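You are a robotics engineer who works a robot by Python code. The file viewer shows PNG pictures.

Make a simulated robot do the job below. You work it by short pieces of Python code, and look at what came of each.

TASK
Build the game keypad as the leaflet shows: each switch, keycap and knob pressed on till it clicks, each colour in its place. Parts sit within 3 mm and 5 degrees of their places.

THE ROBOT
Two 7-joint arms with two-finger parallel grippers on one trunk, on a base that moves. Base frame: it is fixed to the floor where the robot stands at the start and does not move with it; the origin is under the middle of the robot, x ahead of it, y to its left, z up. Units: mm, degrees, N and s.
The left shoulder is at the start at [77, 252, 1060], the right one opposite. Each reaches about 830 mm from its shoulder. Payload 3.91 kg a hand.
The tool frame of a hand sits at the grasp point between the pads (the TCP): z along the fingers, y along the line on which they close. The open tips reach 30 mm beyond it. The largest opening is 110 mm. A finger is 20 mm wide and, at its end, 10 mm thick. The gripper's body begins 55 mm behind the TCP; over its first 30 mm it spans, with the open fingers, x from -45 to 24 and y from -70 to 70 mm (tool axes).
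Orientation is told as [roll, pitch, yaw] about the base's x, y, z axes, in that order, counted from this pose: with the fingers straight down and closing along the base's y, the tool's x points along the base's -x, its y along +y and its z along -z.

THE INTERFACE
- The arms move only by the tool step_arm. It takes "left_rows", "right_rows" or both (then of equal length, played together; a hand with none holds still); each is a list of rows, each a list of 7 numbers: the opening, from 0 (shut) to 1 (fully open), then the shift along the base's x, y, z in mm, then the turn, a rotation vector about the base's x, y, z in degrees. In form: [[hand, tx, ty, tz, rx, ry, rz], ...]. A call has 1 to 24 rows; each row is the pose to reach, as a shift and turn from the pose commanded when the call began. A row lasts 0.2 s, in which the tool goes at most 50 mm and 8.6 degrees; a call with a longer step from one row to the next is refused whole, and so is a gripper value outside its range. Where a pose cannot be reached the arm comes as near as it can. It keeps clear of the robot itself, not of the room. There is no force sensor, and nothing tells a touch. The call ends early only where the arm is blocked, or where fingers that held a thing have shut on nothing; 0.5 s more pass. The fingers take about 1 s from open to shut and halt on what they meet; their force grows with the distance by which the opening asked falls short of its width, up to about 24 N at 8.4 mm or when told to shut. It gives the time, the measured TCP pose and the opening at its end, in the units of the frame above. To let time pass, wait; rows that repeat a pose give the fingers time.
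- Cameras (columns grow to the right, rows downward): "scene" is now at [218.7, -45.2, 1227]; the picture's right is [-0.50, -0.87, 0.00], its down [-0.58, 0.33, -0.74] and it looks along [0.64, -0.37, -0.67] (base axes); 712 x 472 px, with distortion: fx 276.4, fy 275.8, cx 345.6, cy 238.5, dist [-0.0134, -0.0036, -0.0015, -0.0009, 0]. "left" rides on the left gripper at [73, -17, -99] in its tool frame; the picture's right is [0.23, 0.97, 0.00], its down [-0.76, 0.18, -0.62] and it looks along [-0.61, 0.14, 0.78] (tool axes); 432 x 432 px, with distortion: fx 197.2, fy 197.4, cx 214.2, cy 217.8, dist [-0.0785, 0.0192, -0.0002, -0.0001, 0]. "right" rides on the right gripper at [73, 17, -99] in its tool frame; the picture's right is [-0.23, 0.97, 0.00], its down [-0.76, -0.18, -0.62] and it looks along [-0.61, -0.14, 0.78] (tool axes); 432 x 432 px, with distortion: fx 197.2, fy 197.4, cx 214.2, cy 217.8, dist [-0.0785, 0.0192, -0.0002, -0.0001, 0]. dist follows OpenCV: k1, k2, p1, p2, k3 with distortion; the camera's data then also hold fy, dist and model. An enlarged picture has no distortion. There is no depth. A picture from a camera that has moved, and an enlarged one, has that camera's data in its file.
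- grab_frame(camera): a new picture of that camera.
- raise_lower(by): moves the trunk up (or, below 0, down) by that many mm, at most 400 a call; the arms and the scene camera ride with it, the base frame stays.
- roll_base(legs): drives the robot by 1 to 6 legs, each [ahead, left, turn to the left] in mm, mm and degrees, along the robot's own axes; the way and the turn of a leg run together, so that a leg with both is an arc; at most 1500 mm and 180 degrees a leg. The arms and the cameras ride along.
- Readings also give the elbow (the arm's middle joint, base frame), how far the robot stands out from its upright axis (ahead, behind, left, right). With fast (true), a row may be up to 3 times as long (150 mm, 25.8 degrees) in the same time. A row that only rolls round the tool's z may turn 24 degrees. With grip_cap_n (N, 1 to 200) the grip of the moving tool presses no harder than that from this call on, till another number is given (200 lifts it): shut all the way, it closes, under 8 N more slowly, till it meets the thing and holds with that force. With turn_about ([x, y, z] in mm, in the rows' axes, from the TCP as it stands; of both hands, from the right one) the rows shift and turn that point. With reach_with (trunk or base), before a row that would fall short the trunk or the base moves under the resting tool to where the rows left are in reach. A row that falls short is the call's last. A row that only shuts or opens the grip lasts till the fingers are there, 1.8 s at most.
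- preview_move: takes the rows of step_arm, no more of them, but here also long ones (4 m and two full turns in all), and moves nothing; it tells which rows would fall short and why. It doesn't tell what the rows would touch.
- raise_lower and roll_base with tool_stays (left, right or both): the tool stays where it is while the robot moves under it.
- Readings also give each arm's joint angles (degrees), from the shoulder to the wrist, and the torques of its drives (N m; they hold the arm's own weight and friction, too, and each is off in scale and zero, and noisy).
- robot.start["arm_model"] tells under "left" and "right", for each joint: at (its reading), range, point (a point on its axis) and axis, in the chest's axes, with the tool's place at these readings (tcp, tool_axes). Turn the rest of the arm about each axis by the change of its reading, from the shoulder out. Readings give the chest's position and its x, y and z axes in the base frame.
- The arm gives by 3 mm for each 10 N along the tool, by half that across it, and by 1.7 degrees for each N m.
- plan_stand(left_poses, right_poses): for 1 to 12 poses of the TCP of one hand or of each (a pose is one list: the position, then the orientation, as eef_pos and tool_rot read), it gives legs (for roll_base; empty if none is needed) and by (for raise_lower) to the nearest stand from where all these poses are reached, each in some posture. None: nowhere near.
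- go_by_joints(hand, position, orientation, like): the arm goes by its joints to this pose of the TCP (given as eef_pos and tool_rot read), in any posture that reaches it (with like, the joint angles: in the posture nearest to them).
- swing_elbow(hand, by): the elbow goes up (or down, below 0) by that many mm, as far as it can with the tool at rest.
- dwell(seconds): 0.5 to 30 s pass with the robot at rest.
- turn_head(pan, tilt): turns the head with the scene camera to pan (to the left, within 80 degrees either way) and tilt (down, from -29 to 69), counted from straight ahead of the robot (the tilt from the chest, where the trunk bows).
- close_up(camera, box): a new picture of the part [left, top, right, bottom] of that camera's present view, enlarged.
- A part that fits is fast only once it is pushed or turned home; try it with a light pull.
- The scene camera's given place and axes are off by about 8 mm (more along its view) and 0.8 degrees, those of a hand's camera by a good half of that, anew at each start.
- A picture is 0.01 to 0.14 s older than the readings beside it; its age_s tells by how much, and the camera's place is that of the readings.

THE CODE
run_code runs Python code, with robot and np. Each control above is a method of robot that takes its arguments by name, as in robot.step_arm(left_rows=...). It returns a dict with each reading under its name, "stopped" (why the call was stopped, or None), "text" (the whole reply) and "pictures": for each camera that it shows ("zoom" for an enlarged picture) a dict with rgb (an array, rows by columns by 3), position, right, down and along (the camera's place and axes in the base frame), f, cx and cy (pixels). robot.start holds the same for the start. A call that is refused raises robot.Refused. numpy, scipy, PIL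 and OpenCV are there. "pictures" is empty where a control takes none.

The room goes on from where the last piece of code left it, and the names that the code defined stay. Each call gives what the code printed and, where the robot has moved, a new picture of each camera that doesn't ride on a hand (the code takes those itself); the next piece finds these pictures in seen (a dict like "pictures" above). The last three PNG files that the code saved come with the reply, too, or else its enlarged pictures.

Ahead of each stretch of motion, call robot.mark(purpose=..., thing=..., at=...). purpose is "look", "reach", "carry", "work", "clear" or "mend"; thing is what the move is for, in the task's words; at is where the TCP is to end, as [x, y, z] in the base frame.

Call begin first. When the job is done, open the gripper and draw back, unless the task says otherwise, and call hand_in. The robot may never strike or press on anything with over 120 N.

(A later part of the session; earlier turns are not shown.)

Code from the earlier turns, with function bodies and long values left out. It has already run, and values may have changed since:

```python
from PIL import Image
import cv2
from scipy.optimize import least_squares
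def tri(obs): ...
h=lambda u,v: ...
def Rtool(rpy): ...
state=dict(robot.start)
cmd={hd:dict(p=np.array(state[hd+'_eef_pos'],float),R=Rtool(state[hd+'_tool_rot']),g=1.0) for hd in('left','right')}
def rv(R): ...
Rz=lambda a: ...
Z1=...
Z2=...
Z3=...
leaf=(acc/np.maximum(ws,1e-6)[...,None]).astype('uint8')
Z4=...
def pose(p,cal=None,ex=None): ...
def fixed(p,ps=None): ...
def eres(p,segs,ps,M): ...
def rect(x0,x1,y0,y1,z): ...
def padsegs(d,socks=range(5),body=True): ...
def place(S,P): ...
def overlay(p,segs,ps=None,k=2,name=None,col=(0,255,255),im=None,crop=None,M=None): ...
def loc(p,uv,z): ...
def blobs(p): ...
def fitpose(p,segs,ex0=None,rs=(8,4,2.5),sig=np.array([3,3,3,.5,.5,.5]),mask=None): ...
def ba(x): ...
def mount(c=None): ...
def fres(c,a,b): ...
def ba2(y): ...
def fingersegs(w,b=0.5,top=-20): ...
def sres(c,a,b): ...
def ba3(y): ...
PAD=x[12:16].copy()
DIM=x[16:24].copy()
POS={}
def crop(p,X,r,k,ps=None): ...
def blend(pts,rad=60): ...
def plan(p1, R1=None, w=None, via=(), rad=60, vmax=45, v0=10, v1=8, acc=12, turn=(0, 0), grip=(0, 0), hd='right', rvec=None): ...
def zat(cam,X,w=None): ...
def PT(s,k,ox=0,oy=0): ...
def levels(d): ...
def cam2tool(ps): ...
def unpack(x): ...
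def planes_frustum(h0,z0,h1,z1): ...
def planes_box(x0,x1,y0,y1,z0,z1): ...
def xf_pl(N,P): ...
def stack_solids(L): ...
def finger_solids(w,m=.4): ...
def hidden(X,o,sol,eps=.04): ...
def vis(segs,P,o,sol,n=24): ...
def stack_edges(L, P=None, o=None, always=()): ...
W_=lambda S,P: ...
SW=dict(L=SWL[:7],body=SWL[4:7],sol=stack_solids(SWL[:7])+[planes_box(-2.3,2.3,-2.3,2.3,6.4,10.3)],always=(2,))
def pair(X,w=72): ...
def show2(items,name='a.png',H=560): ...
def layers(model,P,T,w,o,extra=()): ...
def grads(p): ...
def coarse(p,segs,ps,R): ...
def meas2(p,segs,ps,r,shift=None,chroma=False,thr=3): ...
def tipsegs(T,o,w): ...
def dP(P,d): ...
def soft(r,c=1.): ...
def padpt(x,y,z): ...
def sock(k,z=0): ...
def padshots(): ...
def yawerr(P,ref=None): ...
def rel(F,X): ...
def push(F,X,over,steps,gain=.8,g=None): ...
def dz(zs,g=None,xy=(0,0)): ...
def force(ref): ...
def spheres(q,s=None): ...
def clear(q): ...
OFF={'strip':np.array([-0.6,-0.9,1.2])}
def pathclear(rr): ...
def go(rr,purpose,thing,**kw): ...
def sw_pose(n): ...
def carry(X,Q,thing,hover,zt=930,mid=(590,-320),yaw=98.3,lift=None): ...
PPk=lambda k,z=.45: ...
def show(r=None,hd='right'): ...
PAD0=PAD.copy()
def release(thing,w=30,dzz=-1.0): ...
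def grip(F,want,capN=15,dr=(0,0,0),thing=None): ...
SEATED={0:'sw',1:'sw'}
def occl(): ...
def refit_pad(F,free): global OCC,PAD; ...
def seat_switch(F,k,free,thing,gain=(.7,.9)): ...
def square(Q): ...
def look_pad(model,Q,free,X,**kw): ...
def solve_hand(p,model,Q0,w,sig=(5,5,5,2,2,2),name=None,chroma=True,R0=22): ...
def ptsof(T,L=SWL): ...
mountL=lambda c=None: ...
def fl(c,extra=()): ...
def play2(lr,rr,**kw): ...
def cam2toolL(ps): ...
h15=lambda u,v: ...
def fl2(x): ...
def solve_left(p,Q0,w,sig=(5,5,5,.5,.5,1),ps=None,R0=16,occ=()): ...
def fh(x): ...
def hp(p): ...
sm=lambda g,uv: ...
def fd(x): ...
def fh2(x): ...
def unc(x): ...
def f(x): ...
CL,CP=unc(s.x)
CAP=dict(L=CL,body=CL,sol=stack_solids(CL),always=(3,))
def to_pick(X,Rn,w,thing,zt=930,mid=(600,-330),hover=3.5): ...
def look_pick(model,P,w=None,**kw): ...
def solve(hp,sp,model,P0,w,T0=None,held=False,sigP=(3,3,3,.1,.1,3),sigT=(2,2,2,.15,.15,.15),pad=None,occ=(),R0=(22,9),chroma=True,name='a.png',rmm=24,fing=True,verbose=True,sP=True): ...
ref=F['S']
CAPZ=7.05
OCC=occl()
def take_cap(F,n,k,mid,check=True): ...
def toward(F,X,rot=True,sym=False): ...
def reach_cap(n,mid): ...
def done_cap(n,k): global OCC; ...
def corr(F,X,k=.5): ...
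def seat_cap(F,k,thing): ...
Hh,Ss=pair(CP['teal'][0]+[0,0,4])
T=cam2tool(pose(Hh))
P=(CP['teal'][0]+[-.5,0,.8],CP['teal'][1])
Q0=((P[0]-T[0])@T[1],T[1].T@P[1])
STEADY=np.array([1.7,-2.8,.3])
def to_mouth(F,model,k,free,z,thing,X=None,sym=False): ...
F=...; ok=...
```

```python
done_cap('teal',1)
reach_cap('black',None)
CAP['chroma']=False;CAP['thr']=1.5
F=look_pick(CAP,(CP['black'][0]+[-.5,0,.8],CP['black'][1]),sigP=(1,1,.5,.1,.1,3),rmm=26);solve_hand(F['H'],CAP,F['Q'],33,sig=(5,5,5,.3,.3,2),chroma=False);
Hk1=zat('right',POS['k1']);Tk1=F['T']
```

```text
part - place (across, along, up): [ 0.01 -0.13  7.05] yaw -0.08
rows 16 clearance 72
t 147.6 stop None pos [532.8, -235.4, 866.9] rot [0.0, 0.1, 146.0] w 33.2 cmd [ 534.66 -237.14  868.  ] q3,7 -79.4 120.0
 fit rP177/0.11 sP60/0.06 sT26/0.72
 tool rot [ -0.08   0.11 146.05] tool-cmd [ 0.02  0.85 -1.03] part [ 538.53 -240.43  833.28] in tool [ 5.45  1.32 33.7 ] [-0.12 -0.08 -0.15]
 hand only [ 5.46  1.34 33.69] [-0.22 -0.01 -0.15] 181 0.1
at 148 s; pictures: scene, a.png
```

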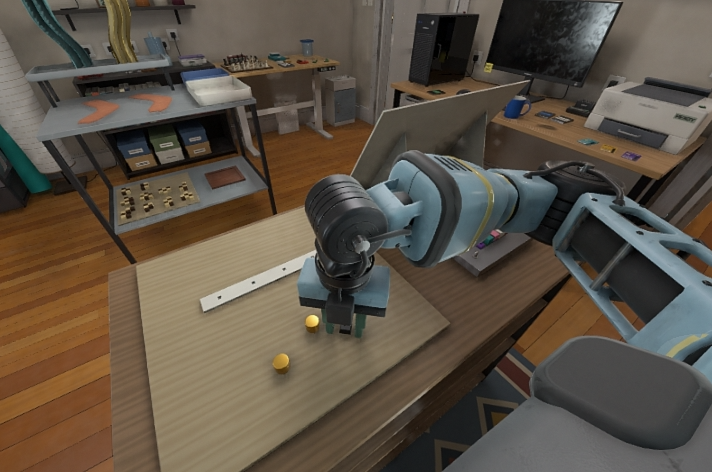

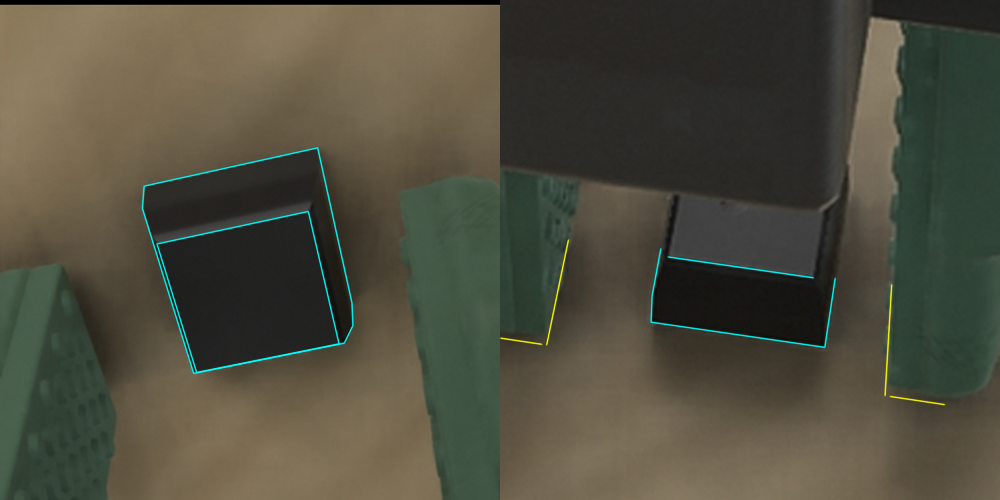

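```python
OFF['pad']=np.array([1.0,-3.0,-.6])
F=take_cap(F,'black',0,None)
```

```text
t 148.9 stop None pos [535.2, -239.1, 864.7] rot [-0.1, 0.2, 146.4] w 17.4 cmd [ 536.03 -239.67  865.7 ] q3,7 -79.5 119.0
 fit rP143/0.28 sP47/0.18 sT30/1.37
 tool rot [ -0.02   0.13 146.4 ] tool-cmd [ 0.82  0.64 -0.93] part [ 538.7  -240.27  833.28] in tool [ 2.15  0.03 31.49] [-0.4   0.29 -0.14]
rows 12 clearance 73
t 151.7 stop None pos [583.5, -560.6, 888.4] rot [-0.2, 0.3, 98.3] w 17.4 cmd [ 584.92 -560.05  890.  ] q3,7 -72.2 109.8
 fit rP120/0.30 rK38/0.21 rN115/0.68 rK114/0.16 rN364/0.71 sP61/0.19 sT56/0.52 sK171/0.16 sN83/0.27
 tool rot [-0.5   0.16 98.1 ] tool-cmd [ 0.37 -2.29 -1.63] part [ 585.88 -564.22  856.34] in tool [ 1.87 -0.04 32.03] [-0.15  0.14 -0.15]
 part - place (across, along, up): [-0.26  2.25 13.93] yaw 0.04
at 152 s; pictures: scene, a.png
```

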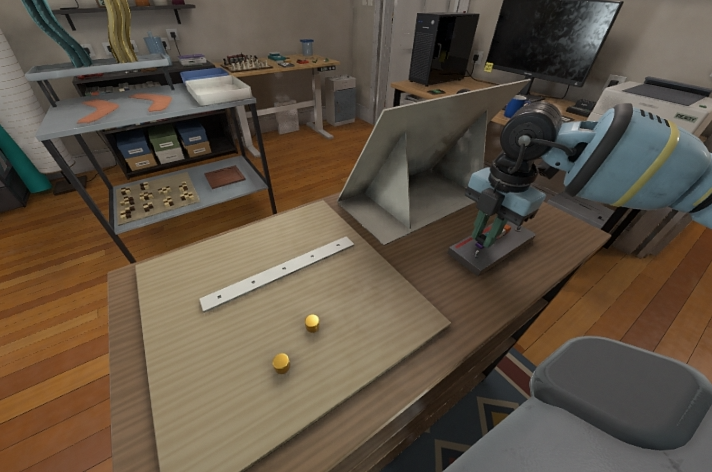

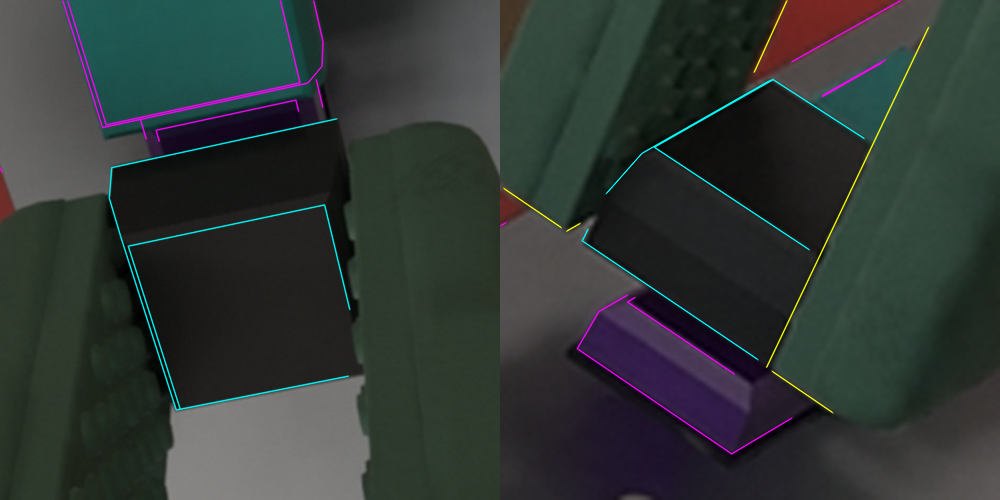

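```python
def refsegs(F,ps):
    PP=(PAD[:3],Rz(PAD[3]));E=[padsegs(DIM,[])]
    for k,v in SEATED.items():
        m_,z=(SW,.45) if v=='sw' else (CAP,CAPZ);E.append(stack_edges(m_['body'],PPk(k,z),ps[0],m_['always'])+[0,(2-k)*DIM[7],z])
    return W_(vis(np.vstack(E),PP,ps[0],OCC+[xf_pl(N,F['T']) for N in finger_solids(17.4)]+[xf_pl(N,F['P']) for N in CAP['sol']]),PP)
a=overlay(F['H'][1],refsegs(F,F['ph']),F['ph'],k=2)[:760,150:650]
p=dict(F['H'][0]);p['rgb']=(255*(np.asarray(p['rgb'])/255.)**.6).astype('uint8');b=overlay(p,[],F['ph'],k=2)[:760,130:700]
Image.fromarray(np.hstack([a,b])).save('a.png')
```

```text
at 152 s; pictures: a.png
```

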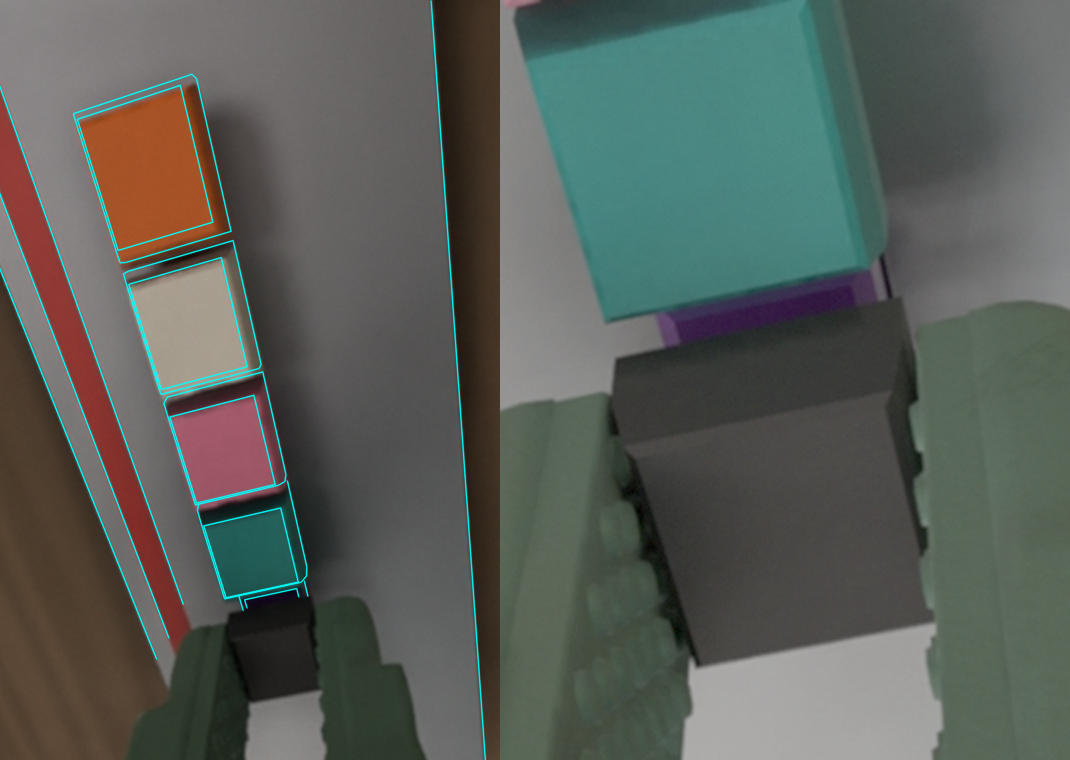

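```python
_coarse=coarse
def coarse(p,segs,ps,R): return _coarse(p,segs,ps,9 if (R==4 and p['cam']=='right') else R)
F=look_pad(CAP,F['Q'],[],sock(0),name='b.png')
F=to_mouth(F,CAP,0,[],11.6,'black keycap');print(F['T'][0]-cmd['right']['p'])
```

```text
fit rP116/0.30 rK35/0.32 rN121/0.29 rK114/0.47 rN399/0.75 sP64/0.23 sT57/0.84 sK171/0.17 sN83/0.22
 tool rot [-0.74  0.13 98.07] tool-cmd [ 0.52 -2.82 -2.71] part [ 586.07 -564.96  855.69] in tool [ 2.09  0.07 31.61] [-0.41  0.19 -0.24]
 part - place (across, along, up): [-0.17  1.5  13.28] yaw 0.1
t 152.5 stop None pos [585.0, -562.0, 886.2] rot [0.2, 0.0, 98.3] w 17.4 cmd [ 584.64 -561.52  886.22] q3,7 -72.4 109.4
 part - place (across, along, up): [-0.63  0.64 10.93] yaw 0.08
[ 0.68 -2.67 -0.78]
at 153 s; pictures: scene, b.png, a.png
```

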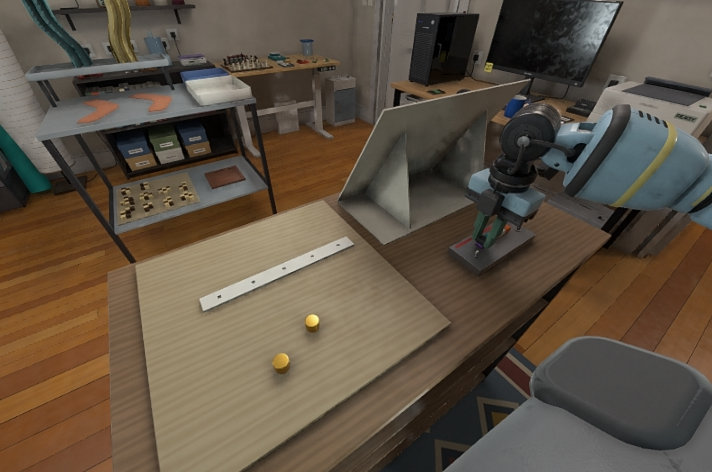

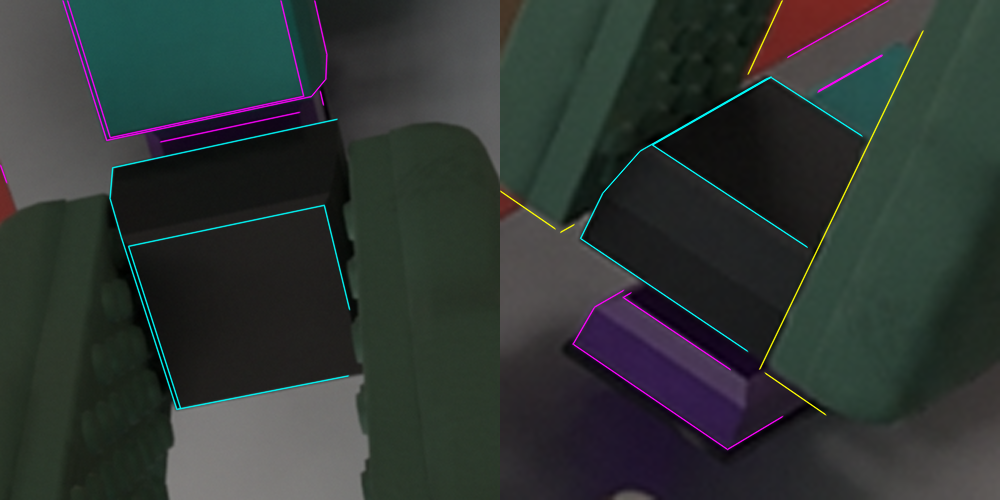

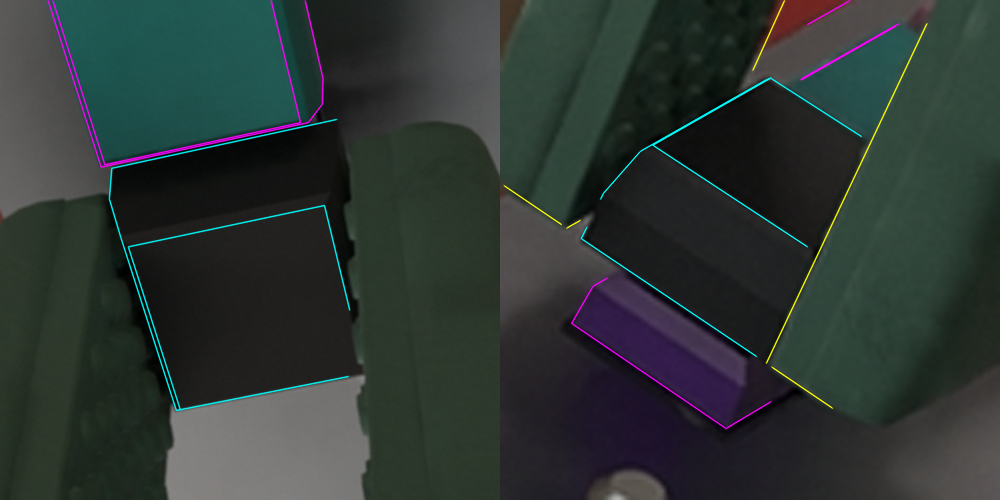

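```python
STEADY=np.array([1.2,-2.7,.1])
F,ok=seat_cap(F,0,'black keycap');print(ok)
```

```text
t 153.5 stop None pos [584.9, -561.3, 883.1] rot [0.2, 0.0, 98.3] w 17.5 cmd [ 585.05 -562.    881.54] q3,7 -72.5 109.3
 part - place (across, along, up): [0.21 0.16 7.84] yaw 0.07
 force on the part [ 0.52 -0.09 -2.48]
t 154.3 stop None pos [583.8, -563.2, 882.7] rot [-0.1, 0.1, 98.2] w 17.5 cmd [ 585.05 -562.    873.21] q3,7 -72.4 109.4
 part - place (across, along, up): [ 0.14 -0.15  6.87] yaw 0.28
 force on the part [  2.71   1.62 -18.11]
t 155.1 stop None pos [584.1, -563.2, 882.7] rot [0.4, 0.0, 98.2] w 17.5 cmd [ 585.05 -562.    882.53] q3,7 -72.3 109.3
 part - place (across, along, up): [ 0.18 -0.18  6.88] yaw 0.31
 force on the part [2.4  0.36 1.7 ]
 in tool [ 1.5  -0.11 32.15] [ 1.54 -0.12 32.07] tool-cmd [ 1.26 -3.11 -1.17]
True
at 155 s; pictures: scene, a.png
```

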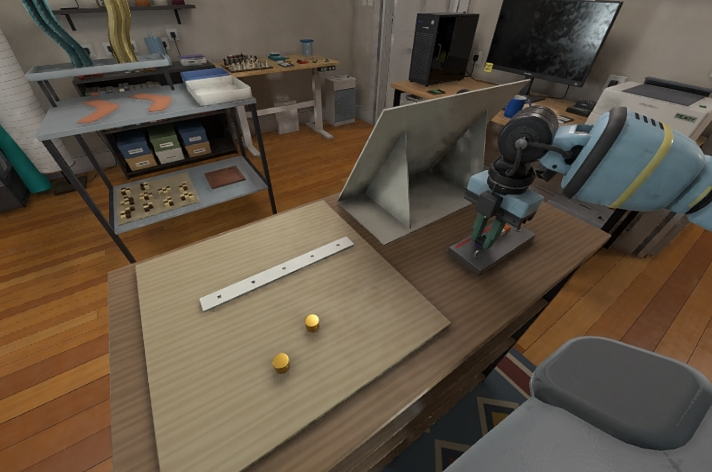

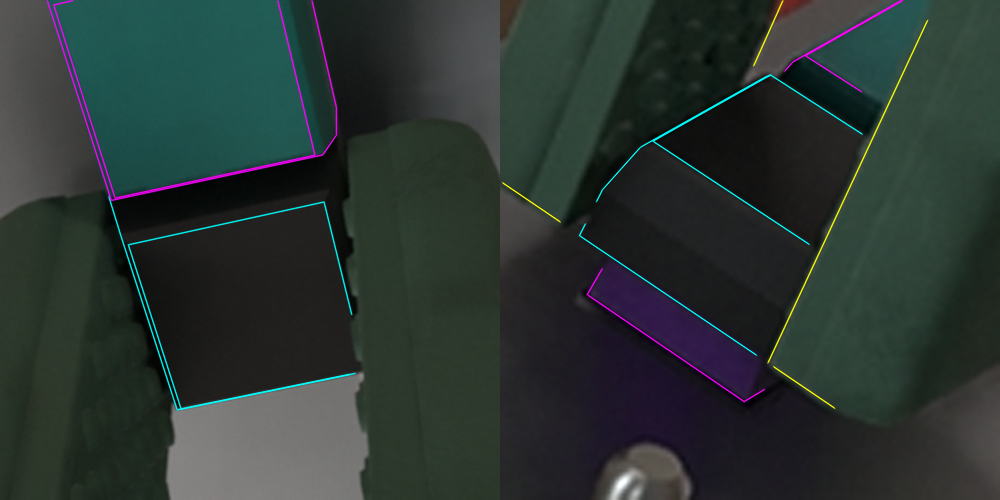

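```python
done_cap('black',0)
ZK={n:zat('scene',POS[n]) for n in('k1','k2')};ck={n:crop(ZK[n],POS[n],75,1) for n in ZK};ckh=crop(Hk1,POS['k1'],150,1)
loc_=[]
for p in (Z4['spad'],Z2['pad'],Z3['pad'],Z1['pad']):
    ex,M,e=fitpose(p,place(padsegs(DIM),PAD0),rs=(4,2.5),sig=np.array([1,1,1,.1,.1,.1]));loc_.append(fixed(p,pose(p,ex=ex)))
SH=[]
for a,b in(((530,544),(148,567)),((1042,244),(694,455))):
    X,e=tri([(loc_[0],h(*a)),(loc_[1],h(*b))]);SH.append((X-PAD0[:3])@Rz(PAD0[3]));print(SH[-1],e)
Hs=zat('right',padpt(*SH[0]));Ssh=zat('scene',padpt(*SH[0]))
top=np.hstack([overlay(ck['k1'],[],k=3),overlay(ck['k2'],[],k=3),overlay(ckh,[],k=1.5)])
X0=PAD0[:3]+Rz(PAD0[3])@(SH[0]-[0,0,7]);X1=PAD0[:3]+Rz(PAD0[3])@(SH[1]-[0,0,7]);csh=[crop(Z4['spad'],X0,45,1),crop(Z4['spad'],X1,45,1),crop(Hs,padpt(*(SH[0]-[0,0,7])),75,1)]
bot=np.hstack([overlay(csh[0],[],k=5),overlay(csh[1],[],k=5),overlay(csh[2],[],k=3)])
Image.fromarray(np.vstack([top,bot])).save('a.png')
```

```text
part - place (across, along, up): [ 0.02 -0.22  6.96] yaw 0.27
[-13.69  72.25  13.87] [0.11 0.11]
[-13.76 -72.4   13.52] [0.19 0.19]
at 156 s; pictures: scene, a.png
```

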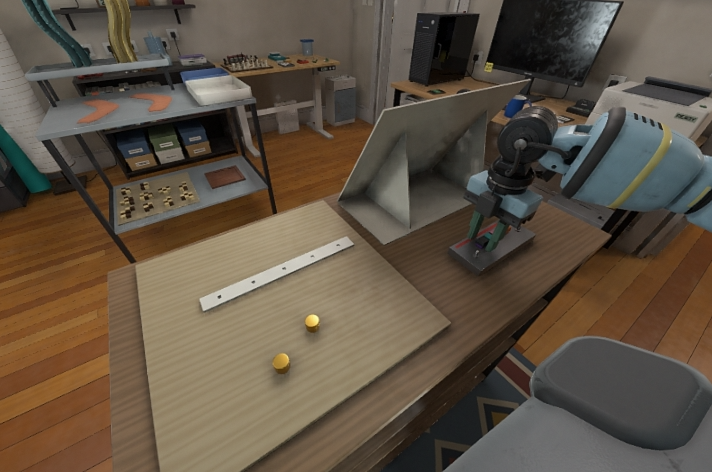

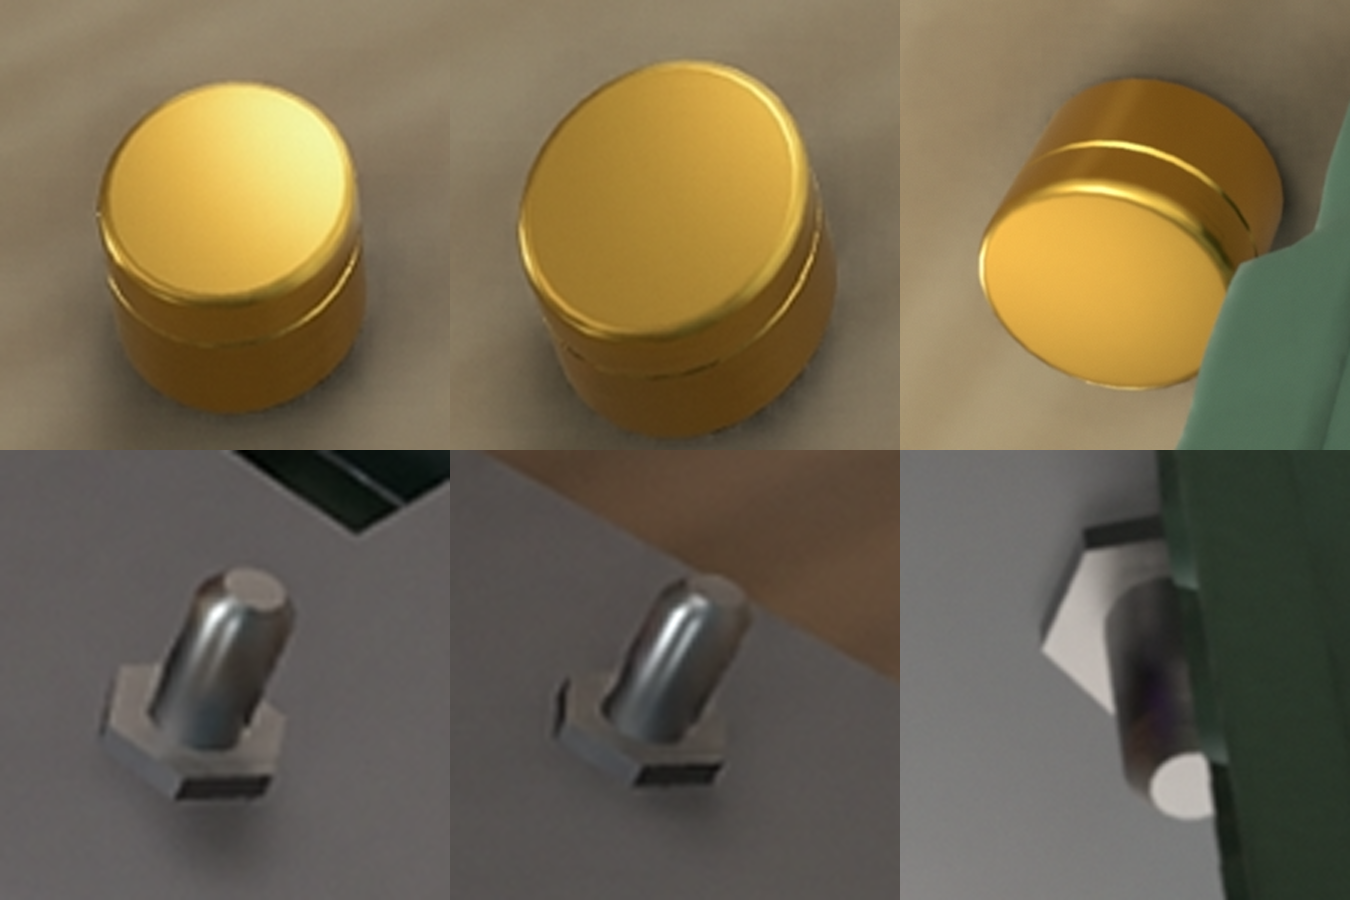

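```python
def knob_edges(P,o,R,H):
    ol=(o-P[0])@P[1];a0=np.arctan2(ol[1],ol[0]);b=np.arccos(R/np.hypot(*ol[:2]));S=[]
    pt=lambda a,r,z:(r*np.cos(a),r*np.sin(a),z)
    A=np.linspace(a0-b,a0+b,10);S+=[(pt(A[i],R*1.009,0),pt(A[i+1],R*1.009,0)) for i in range(9)]
    A=np.linspace(a0+b,a0-b+2*np.pi,11);k=np.sin(np.linspace(0,np.pi,11));rr=(R-.3*k)*1.009;zz=H-1+.7*k
    S+=[(pt(A[i],rr[i],zz[i]),pt(A[i+1],rr[i+1],zz[i+1])) for i in range(10)]
    S+=[(pt(a0+s_*b,R,0),pt(a0+s_*b,R,H-1)) for s_ in(-1,1)]
    return np.array(S)
mt,mR=mount();psk=(Tk1[0]+Tk1[1]@mt,Tk1[1]@mR);ZM2=833.3
V=[('k1',ZK['k1'],pose(ZK['k1']),[]),('k2',ZK['k2'],pose(ZK['k2']),[]),('k1',Hk1,psk,[xf_pl(N,Tk1) for N in finger_solids(33,1)])]
x=np.r_[11,19,POS['k1'][:2],POS['k2'][:2]-[1,0],0,0,0]
kp=lambda x,n:(np.r_[x[2:4] if n=='k1' else x[4:6],ZM2],np.eye(3));sh=lambda x,p,ps:(ps[0]+x[6:9]*(p['cam']=='right'),ps[1])
for r in(9,6,4,2.5):
    MM=[]
    for n,p,ps,oc in V:
        S=W_(knob_edges(kp(x,n),ps[0],x[0],x[1]),kp(x,n));M=meas2(p,S,sh(x,p,ps),r,None,True)
        bad=np.where(hidden(S[:,0],ps[0],oc)|hidden(S[:,1],ps[0],oc))[0];MM.append(M[~np.isin(M[:,0],bad)])
    s=least_squares(lambda x:np.r_[np.concatenate([soft(eres(p,W_(knob_edges(kp(x,n),ps[0],x[0],x[1]),kp(x,n)),sh(x,p,ps),M),r/3) for (n,p,ps,oc),M in zip(V,MM)]),x[6:]/.3],x);x=s.x
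print(x,np.median(np.abs(s.fun)))
KR,KH=x[:2];KP={n:kp(x,n) for n in('k1','k2')}
cyl=np.array([(np.cos(a),np.sin(a),0,KR-.6) for a in np.linspace(0,2*np.pi,24,endpoint=False)]+[(0,0,1,KH-.8),(0,0,-1,-.3)])
KNOB=dict(sol=[cyl],edges=lambda P,o:knob_edges(P,o,KR,KH),n=8)
show2([(p,sh(x,p,ps),KP[n][0]+[0,0,9],22,[(W_(knob_edges(KP[n],ps[0],KR,KH),KP[n]),(0,255,255))]) for n,p,ps,oc in V],H=350)
```

```text
[  10.87   17.01  563.55 -194.52  522.64 -134.19    0.44   -0.4     0.01] 0.22998409064097416
at 156 s; pictures: a.png
```

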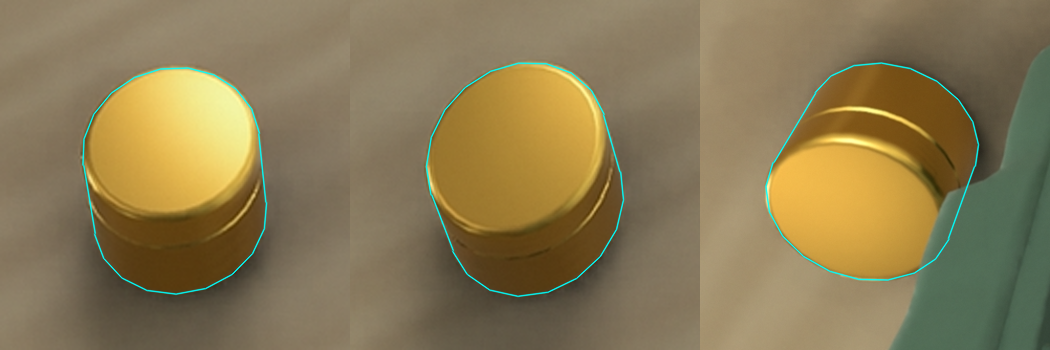

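```python
SH=[np.array([-13.72,72.3,0]),np.array([-13.72,-72.3,0])];WK=np.array([0,0,34.5])
def reach_knob(n,yaw):
    Rn=Rtool([0,0,yaw]);to_pick(KP[n][0]-Rn@WK-[1.2,-.8,-.3],Rn,38,'knob',mid=None,hover=1.5)
    return look_pick(KNOB,(KP[n][0],Rz(yaw-180)),sigP=(.7,.7,.5,.1,.1,.01),rmm=28,R0=(28,9))
F=reach_knob('k1',145)
```

```text
rows 16 clearance 65
t 159.4 stop None pos [561.9, -191.7, 869.8] rot [0.0, 0.1, 144.9] w 36.1 cmd [ 562.35 -193.72  869.6 ] q3,7 -83.6 120.8
 fit rP196/0.27 sP66/0.20 sT42/0.96
 tool rot [ -0.19  -0.09 144.92] tool-cmd [1.13 0.87 0.2 ] part [ 563.48 -194.37  833.48] in tool [ 0.94  1.36 36.31] [-0.2   0.1  -0.08]
at 159 s; pictures: scene, a.png
```

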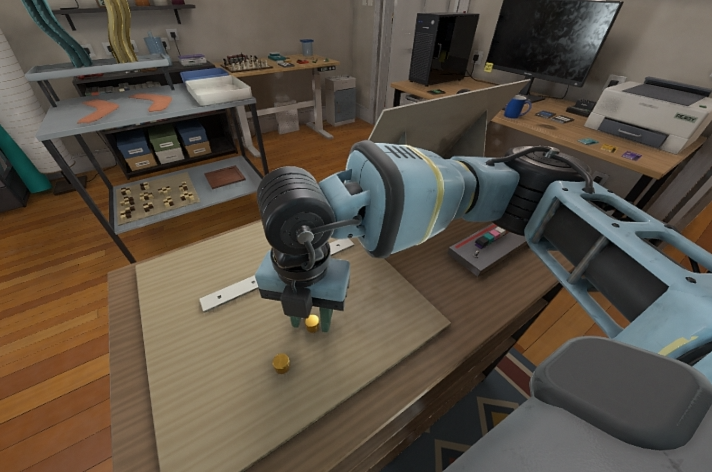

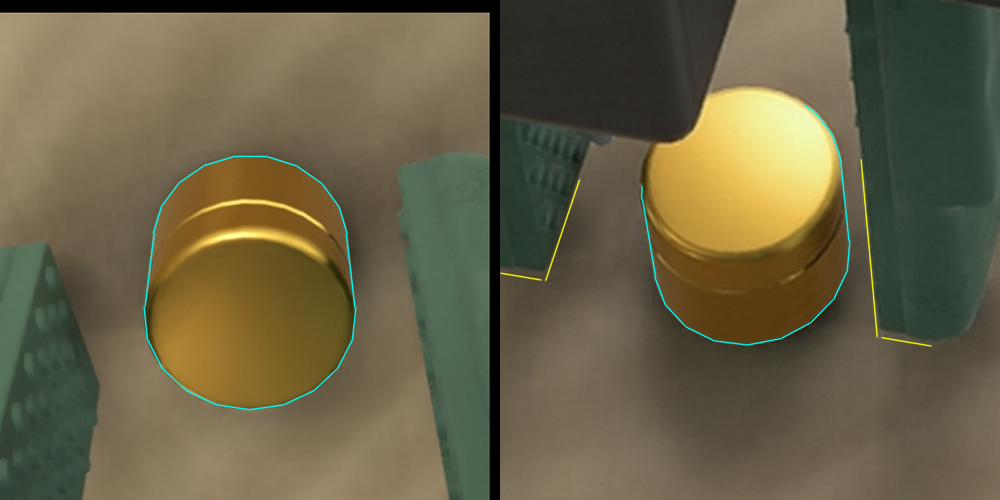

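```python
KK=dict(sigP=(.6,.3,.8,.4,.7,.01),rmm=26)
def take_knob(F,i):
    grip(F,WK,thing='knob')
    Q=look_pick(KNOB,F['P'],sigP=(1,1,.3,.5,.5,.01),name=None)['Q']
    assert 19.5<state['right_width']<22.5 and abs(Q[0][2]-34.5)<2
    carry(padpt(*SH[i]),Q,'knob',19.5,mid=None,yaw=90+PAD[3],zt=935)
    return look_pad(KNOB,Q,[],padpt(*SH[i]),**KK)
OFF['pad']=np.array([1.6,-3.0,-.6])
F=take_knob(F,1)
overlay(F['H'][1],refsegs(F,F['ph']),F['ph'],k=1.3,name='b.png');
```

```text
t 160.6 stop None pos [561.5, -193.7, 869.8] rot [0.0, 0.1, 144.9] w 21.5 cmd [ 562.33 -195.36  867.78] q3,7 -83.6 120.5
 fit rP158/0.32 sP33/0.21 sT46/0.44
 tool rot [ -0.08   0.03 144.84] tool-cmd [1.15 0.34 1.38] part [ 563.24 -194.84  833.5 ] in tool [-0.33  0.04 35.65] [-0.02  0.54 -0.16]
rows 16 clearance 70
t 164.2 stop None pos [586.0, -676.1, 899.1] rot [0.2, 0.1, 98.2] w 21.4 cmd [ 587.05 -675.08  898.16] q3,7 -73.2 88.8
 fit rP149/0.29 rK50/0.84 rN28/0.22 rK102/0.30 rN64/0.81 sP51/0.26 sT62/0.34 sK185/0.13 sN337/0.42
 tool rot [ 0.18  0.22 97.98] tool-cmd [ 0.52 -3.86 -0.05] part [ 587.41 -678.62  862.01] in tool [-0.47 -0.   36.1 ] [-0.36  1.41  0.  ]
 part - place (across, along, up): [-1.35 -0.63 19.6 ] yaw -0.21
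at 164 s; pictures: scene, a.png, b.png
```

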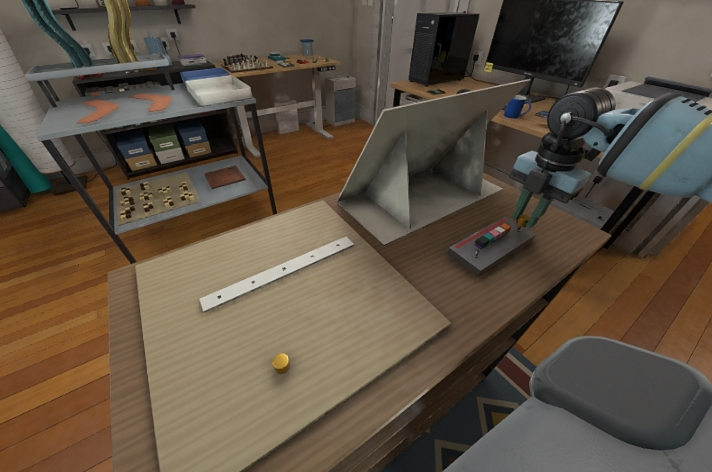

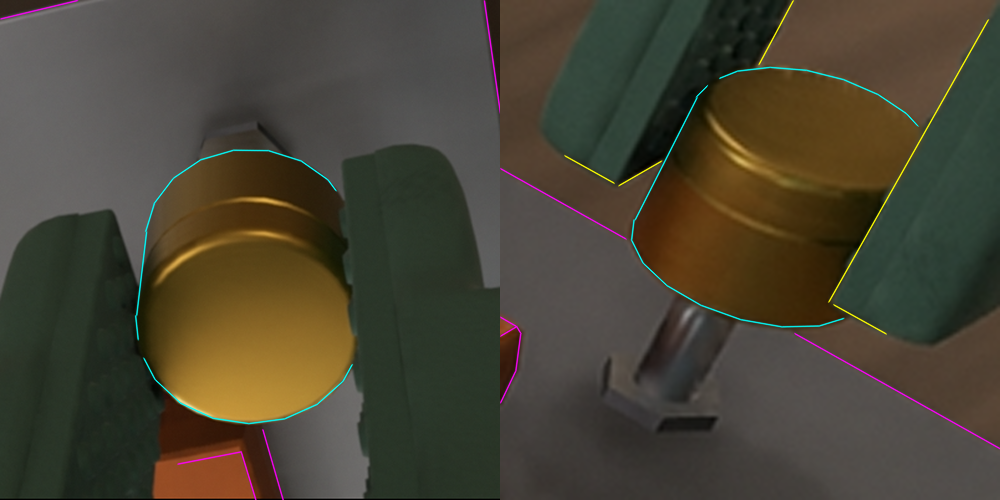

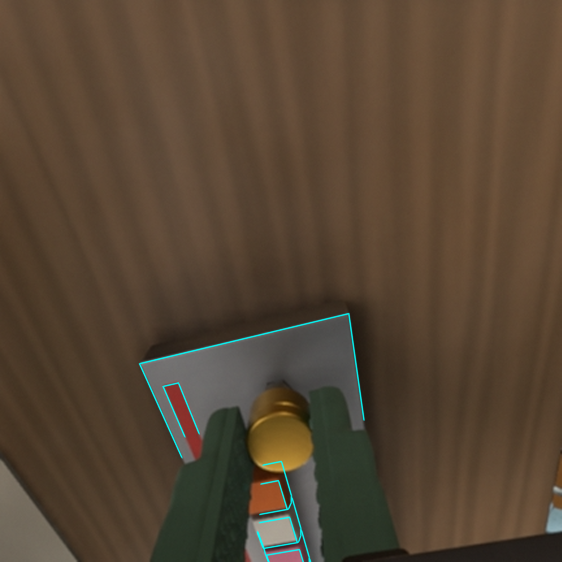

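```python
_lp2=look_pad
def look_pad(model,Q,free,X,**kw):
    if model is KNOB: kw={**KK,**kw}
    return _lp2(model,Q,free,X,**kw)
def slide_knob(F,i,z):
    global ref;ref=F['S'];d=corr(F,padpt(*SH[i])+[0,0,z],.4)
    go(dz([-.3,d[2]*.2,d[2]*.45,d[2]*.75,d[2]],xy=d[:2]*.9),'carry','knob',grip_cap_n=24)
    F=look_pad(KNOB,F['Q'],[],padpt(*SH[i]));force(ref);return F
F=to_mouth(F,KNOB,0,[],15,'knob',X=padpt(*SH[1]),sym=True);print(F['T'][0]-cmd['right']['p'])
if np.abs(F['e'][:2]).max()<1.1: F=slide_knob(F,1,7)
```

```text
t 165.1 stop None pos [587.0, -674.8, 893.4] rot [-0.2, 0.0, 98.2] w 21.4 cmd [ 587.78 -675.13  893.46] q3,7 -73.4 88.9
 part - place (across, along, up): [-0.26  0.25 14.02] yaw -0.19
[ 0.54 -2.99 -0.96]
t 166.4 stop None pos [587.0, -674.9, 887.1] rot [-0.2, 0.0, 98.2] w 21.1 cmd [ 587.81 -675.43  886.01] q3,7 -73.8 88.7
 fit rP143/0.39 rK41/0.14 rN13/0.19 rK94/0.40 rN54/0.80 sP46/0.28 sT62/0.28 sK157/0.15 sN344/0.43
 tool rot [-0.25 -0.11 98.05] tool-cmd [ 0.92 -3.31 -0.31] part [ 588.8  -678.24  849.66] in tool [-0.41  0.02 36.05] [-0.36  1.47 -0.  ]
 part - place (across, along, up): [ 0.08 -0.45  7.25] yaw -0.16
 force on the part [ 0.1  -1.23  3.27]
at 166 s; pictures: scene, a.png
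```

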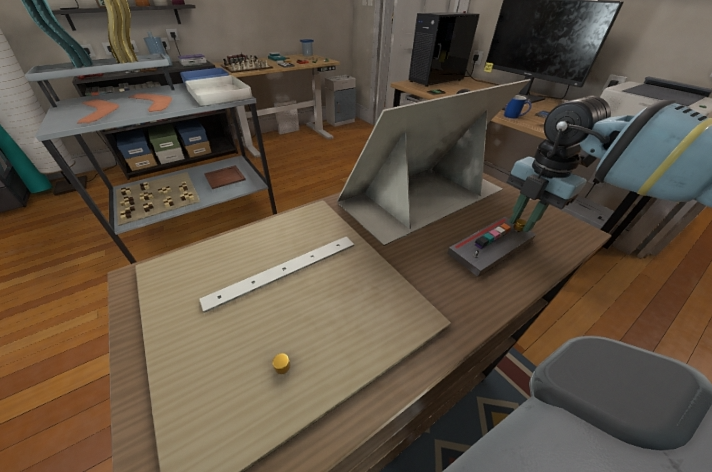

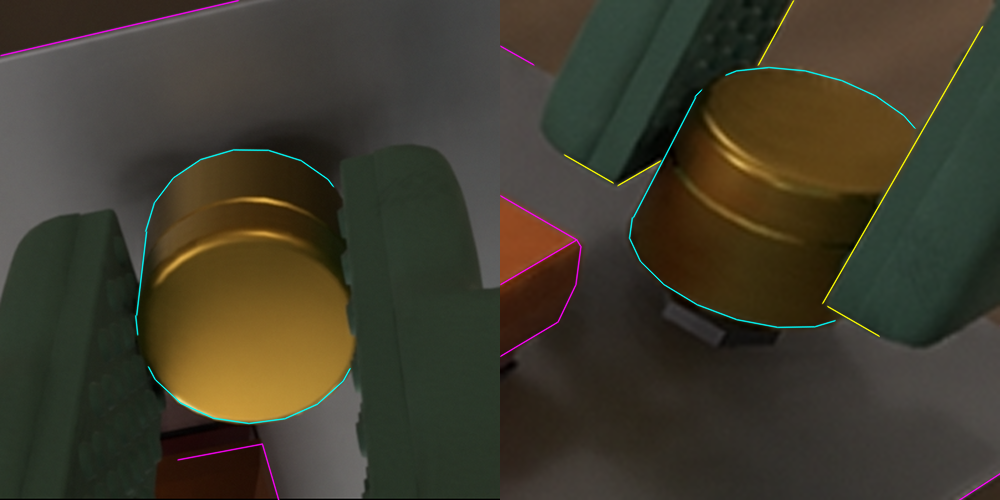

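```python
go(dz([-2.2,-4.4,-6.3],xy=(0,.3)),'work','knob')
F=look_pad(KNOB,F['Q'],[],padpt(*SH[1]),name=None,verbose=False);force(ref);print(F['Q'][0],F['T'][0]-cmd['right']['p'])
c=F['T'][0][2]-9.0-cmd['right']['p'][2];go(dz([c*.35,c*.7,c]),'work','knob')
F=look_pad(KNOB,F['Q'],[],padpt(*SH[1]));force(ref);
```

```text
t 167.3 stop None pos [586.8, -674.4, 882.7] rot [-0.2, 0.1, 98.1] w 21.1 cmd [ 587.81 -675.13  879.71] q3,7 -74.0 89.0
 part - place (across, along, up): [-0.26 -0.5   3.13] yaw -0.05
 force on the part [-0.04  2.41 -1.99]
[-0.43  0.02 36.05] [ 0.58 -3.58  1.88]
t 168.1 stop None pos [587.0, -676.3, 881.6] rot [-0.4, 0.1, 98.1] w 21.4 cmd [ 587.81 -675.13  872.59] q3,7 -74.0 88.8
 fit rP133/0.33 rK31/0.25 rN6/0.34 rK91/0.24 rN51/0.95 sP45/0.21 sT60/0.45 sK155/0.13 sN347/0.46
 tool rot [-0.5   0.08 98.19] tool-cmd [ 0.47 -3.44  8.04] part [ 588.51 -678.32  845.53] in tool [-0.26  0.05 35.1 ] [-0.53  1.19  0.  ]
 part - place (across, along, up): [-0.22 -0.48  3.12] yaw -0.02
 force on the part [  3.26   1.82 -13.87]
at 168 s; pictures: scene, a.png
```

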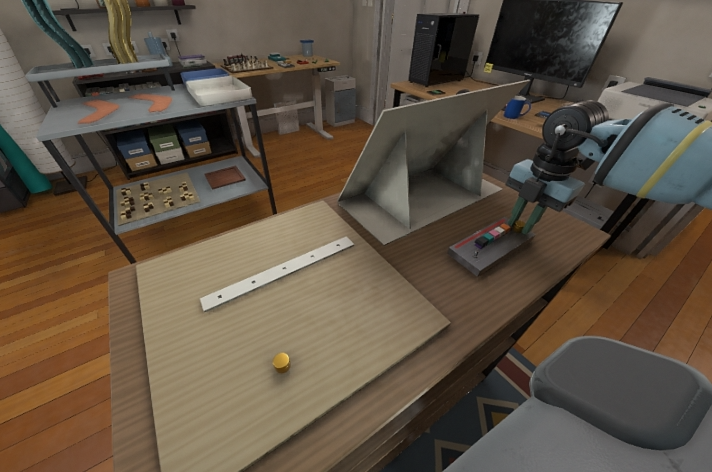

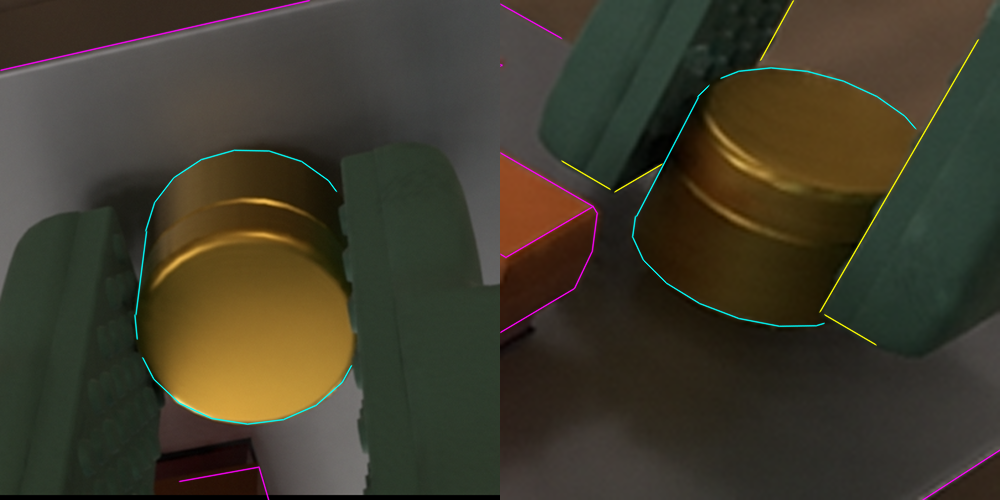

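```python
Image.fromarray(cv2.resize(leaf[815:1070,590:1100],None,fx=3,fy=3,interpolation=cv2.INTER_CUBIC)).save('a.png')
```

```text
at 168 s; pictures: a.png
```

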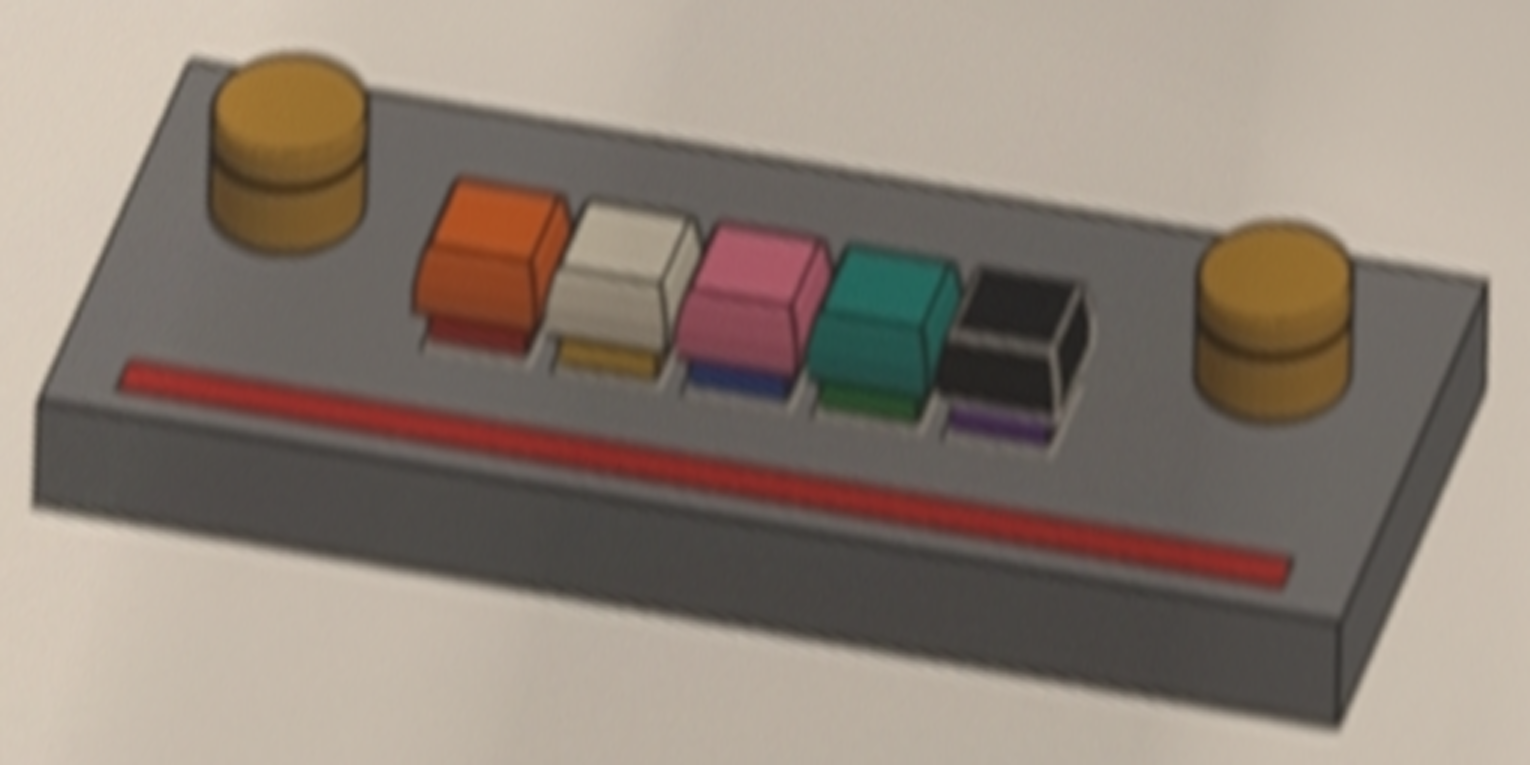

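```python
Fp=F;c=Fp['T'][0][2]+1.8-cmd['right']['p'][2];go(dz([c*.5,c*.85,c]),'work','knob')
F=look_pad(KNOB,Fp['Q'],[],padpt(*SH[1]));force(ref);print(F['ps'][0]-pose(F['S'])[0],Fp['ps'][0]-pose(Fp['S'])[0])
```

```text
t 168.8 stop None pos [587.3, -676.4, 881.5] rot [-0.1, 0.0, 98.2] w 21.0 cmd [ 587.81 -675.13  882.43] q3,7 -73.8 88.8
 fit rP125/0.44 rK32/0.22 rN6/0.46 rK93/0.25 rN53/1.01 sP45/0.23 sT60/0.44 sK155/0.14 sN337/0.41
 tool rot [-0.16 -0.02 98.25] tool-cmd [ 0.64 -3.43 -2.  ] part [ 588.47 -678.33  845.55] in tool [-0.21  0.05 34.88] [-0.47  1.32  0.  ]
 part - place (across, along, up): [-0.26 -0.49  3.14] yaw 0.04
 force on the part [3.42 0.39 3.37]
[ 0.34 -0.99 -0.83] [ 0.5  -1.05 -0.87]
at 169 s; pictures: scene, a.png
```

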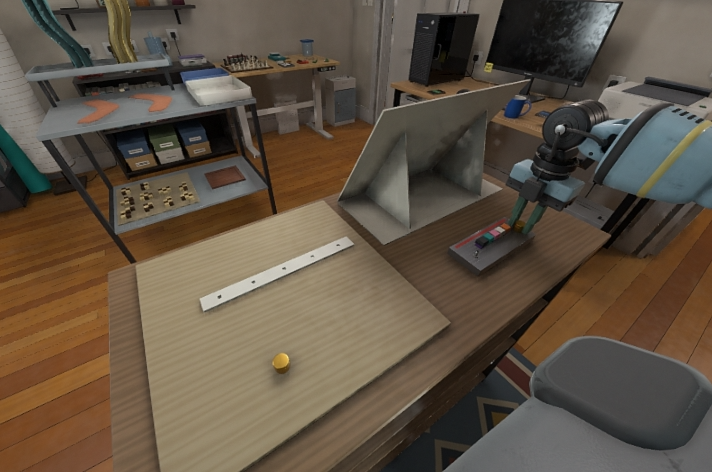

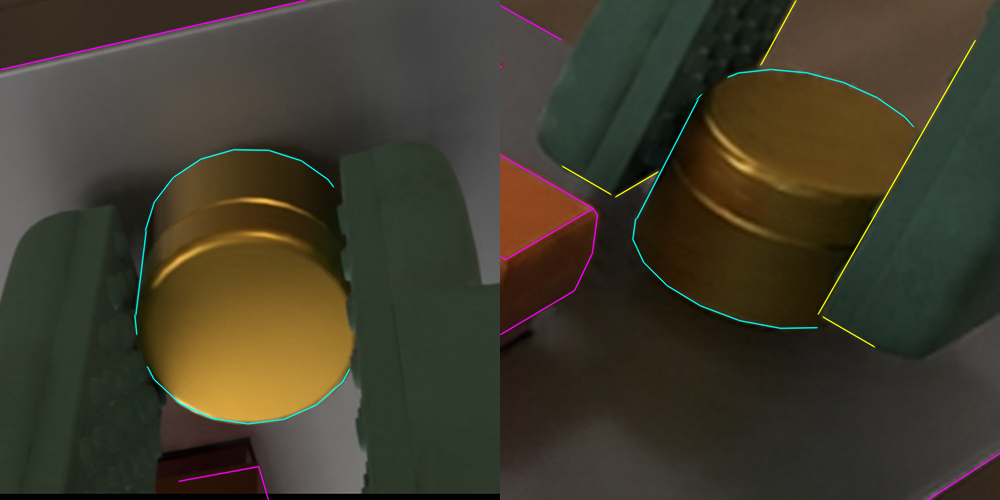

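```python
go(dz([.8,1.5]),'work','knob')
Hh,Ss=padshots();F2=solve(Hh,Ss,KNOB,square(F['Q']),state['right_width'],held=True,pad=[],occ=OCC,sigT=(2,2,2,.4,.4,.4),**KK);rel(F2,padpt(*SH[1]));force(ref);print(F2['ps'][0]-pose(Ss)[0])
```

```text
t 169.5 stop None pos [586.8, -677.2, 882.2] rot [-0.1, 0.0, 98.4] w 21.0 cmd [ 587.81 -675.13  883.93] q3,7 -73.6 88.8
 fit rP124/0.40 rK16/0.15 rN26/0.16 rK92/0.27 rN58/0.36 sP42/0.26 sT60/0.28 sK155/0.15 sN340/0.34
 tool rot [-0.15 -0.59 98.13] tool-cmd [ 0.58 -3.19 -3.34] part [ 588.36 -677.84  845.84] in tool [-0.12  0.06 34.76] [-0.41  1.38 -0.  ]
 part - place (across, along, up): [-0.3   0.01  3.43] yaw -0.08
 force on the part [0.4  0.17 7.55]
[ 2.17 -2.52 -0.02]
at 170 s; pictures: scene, a.png
```

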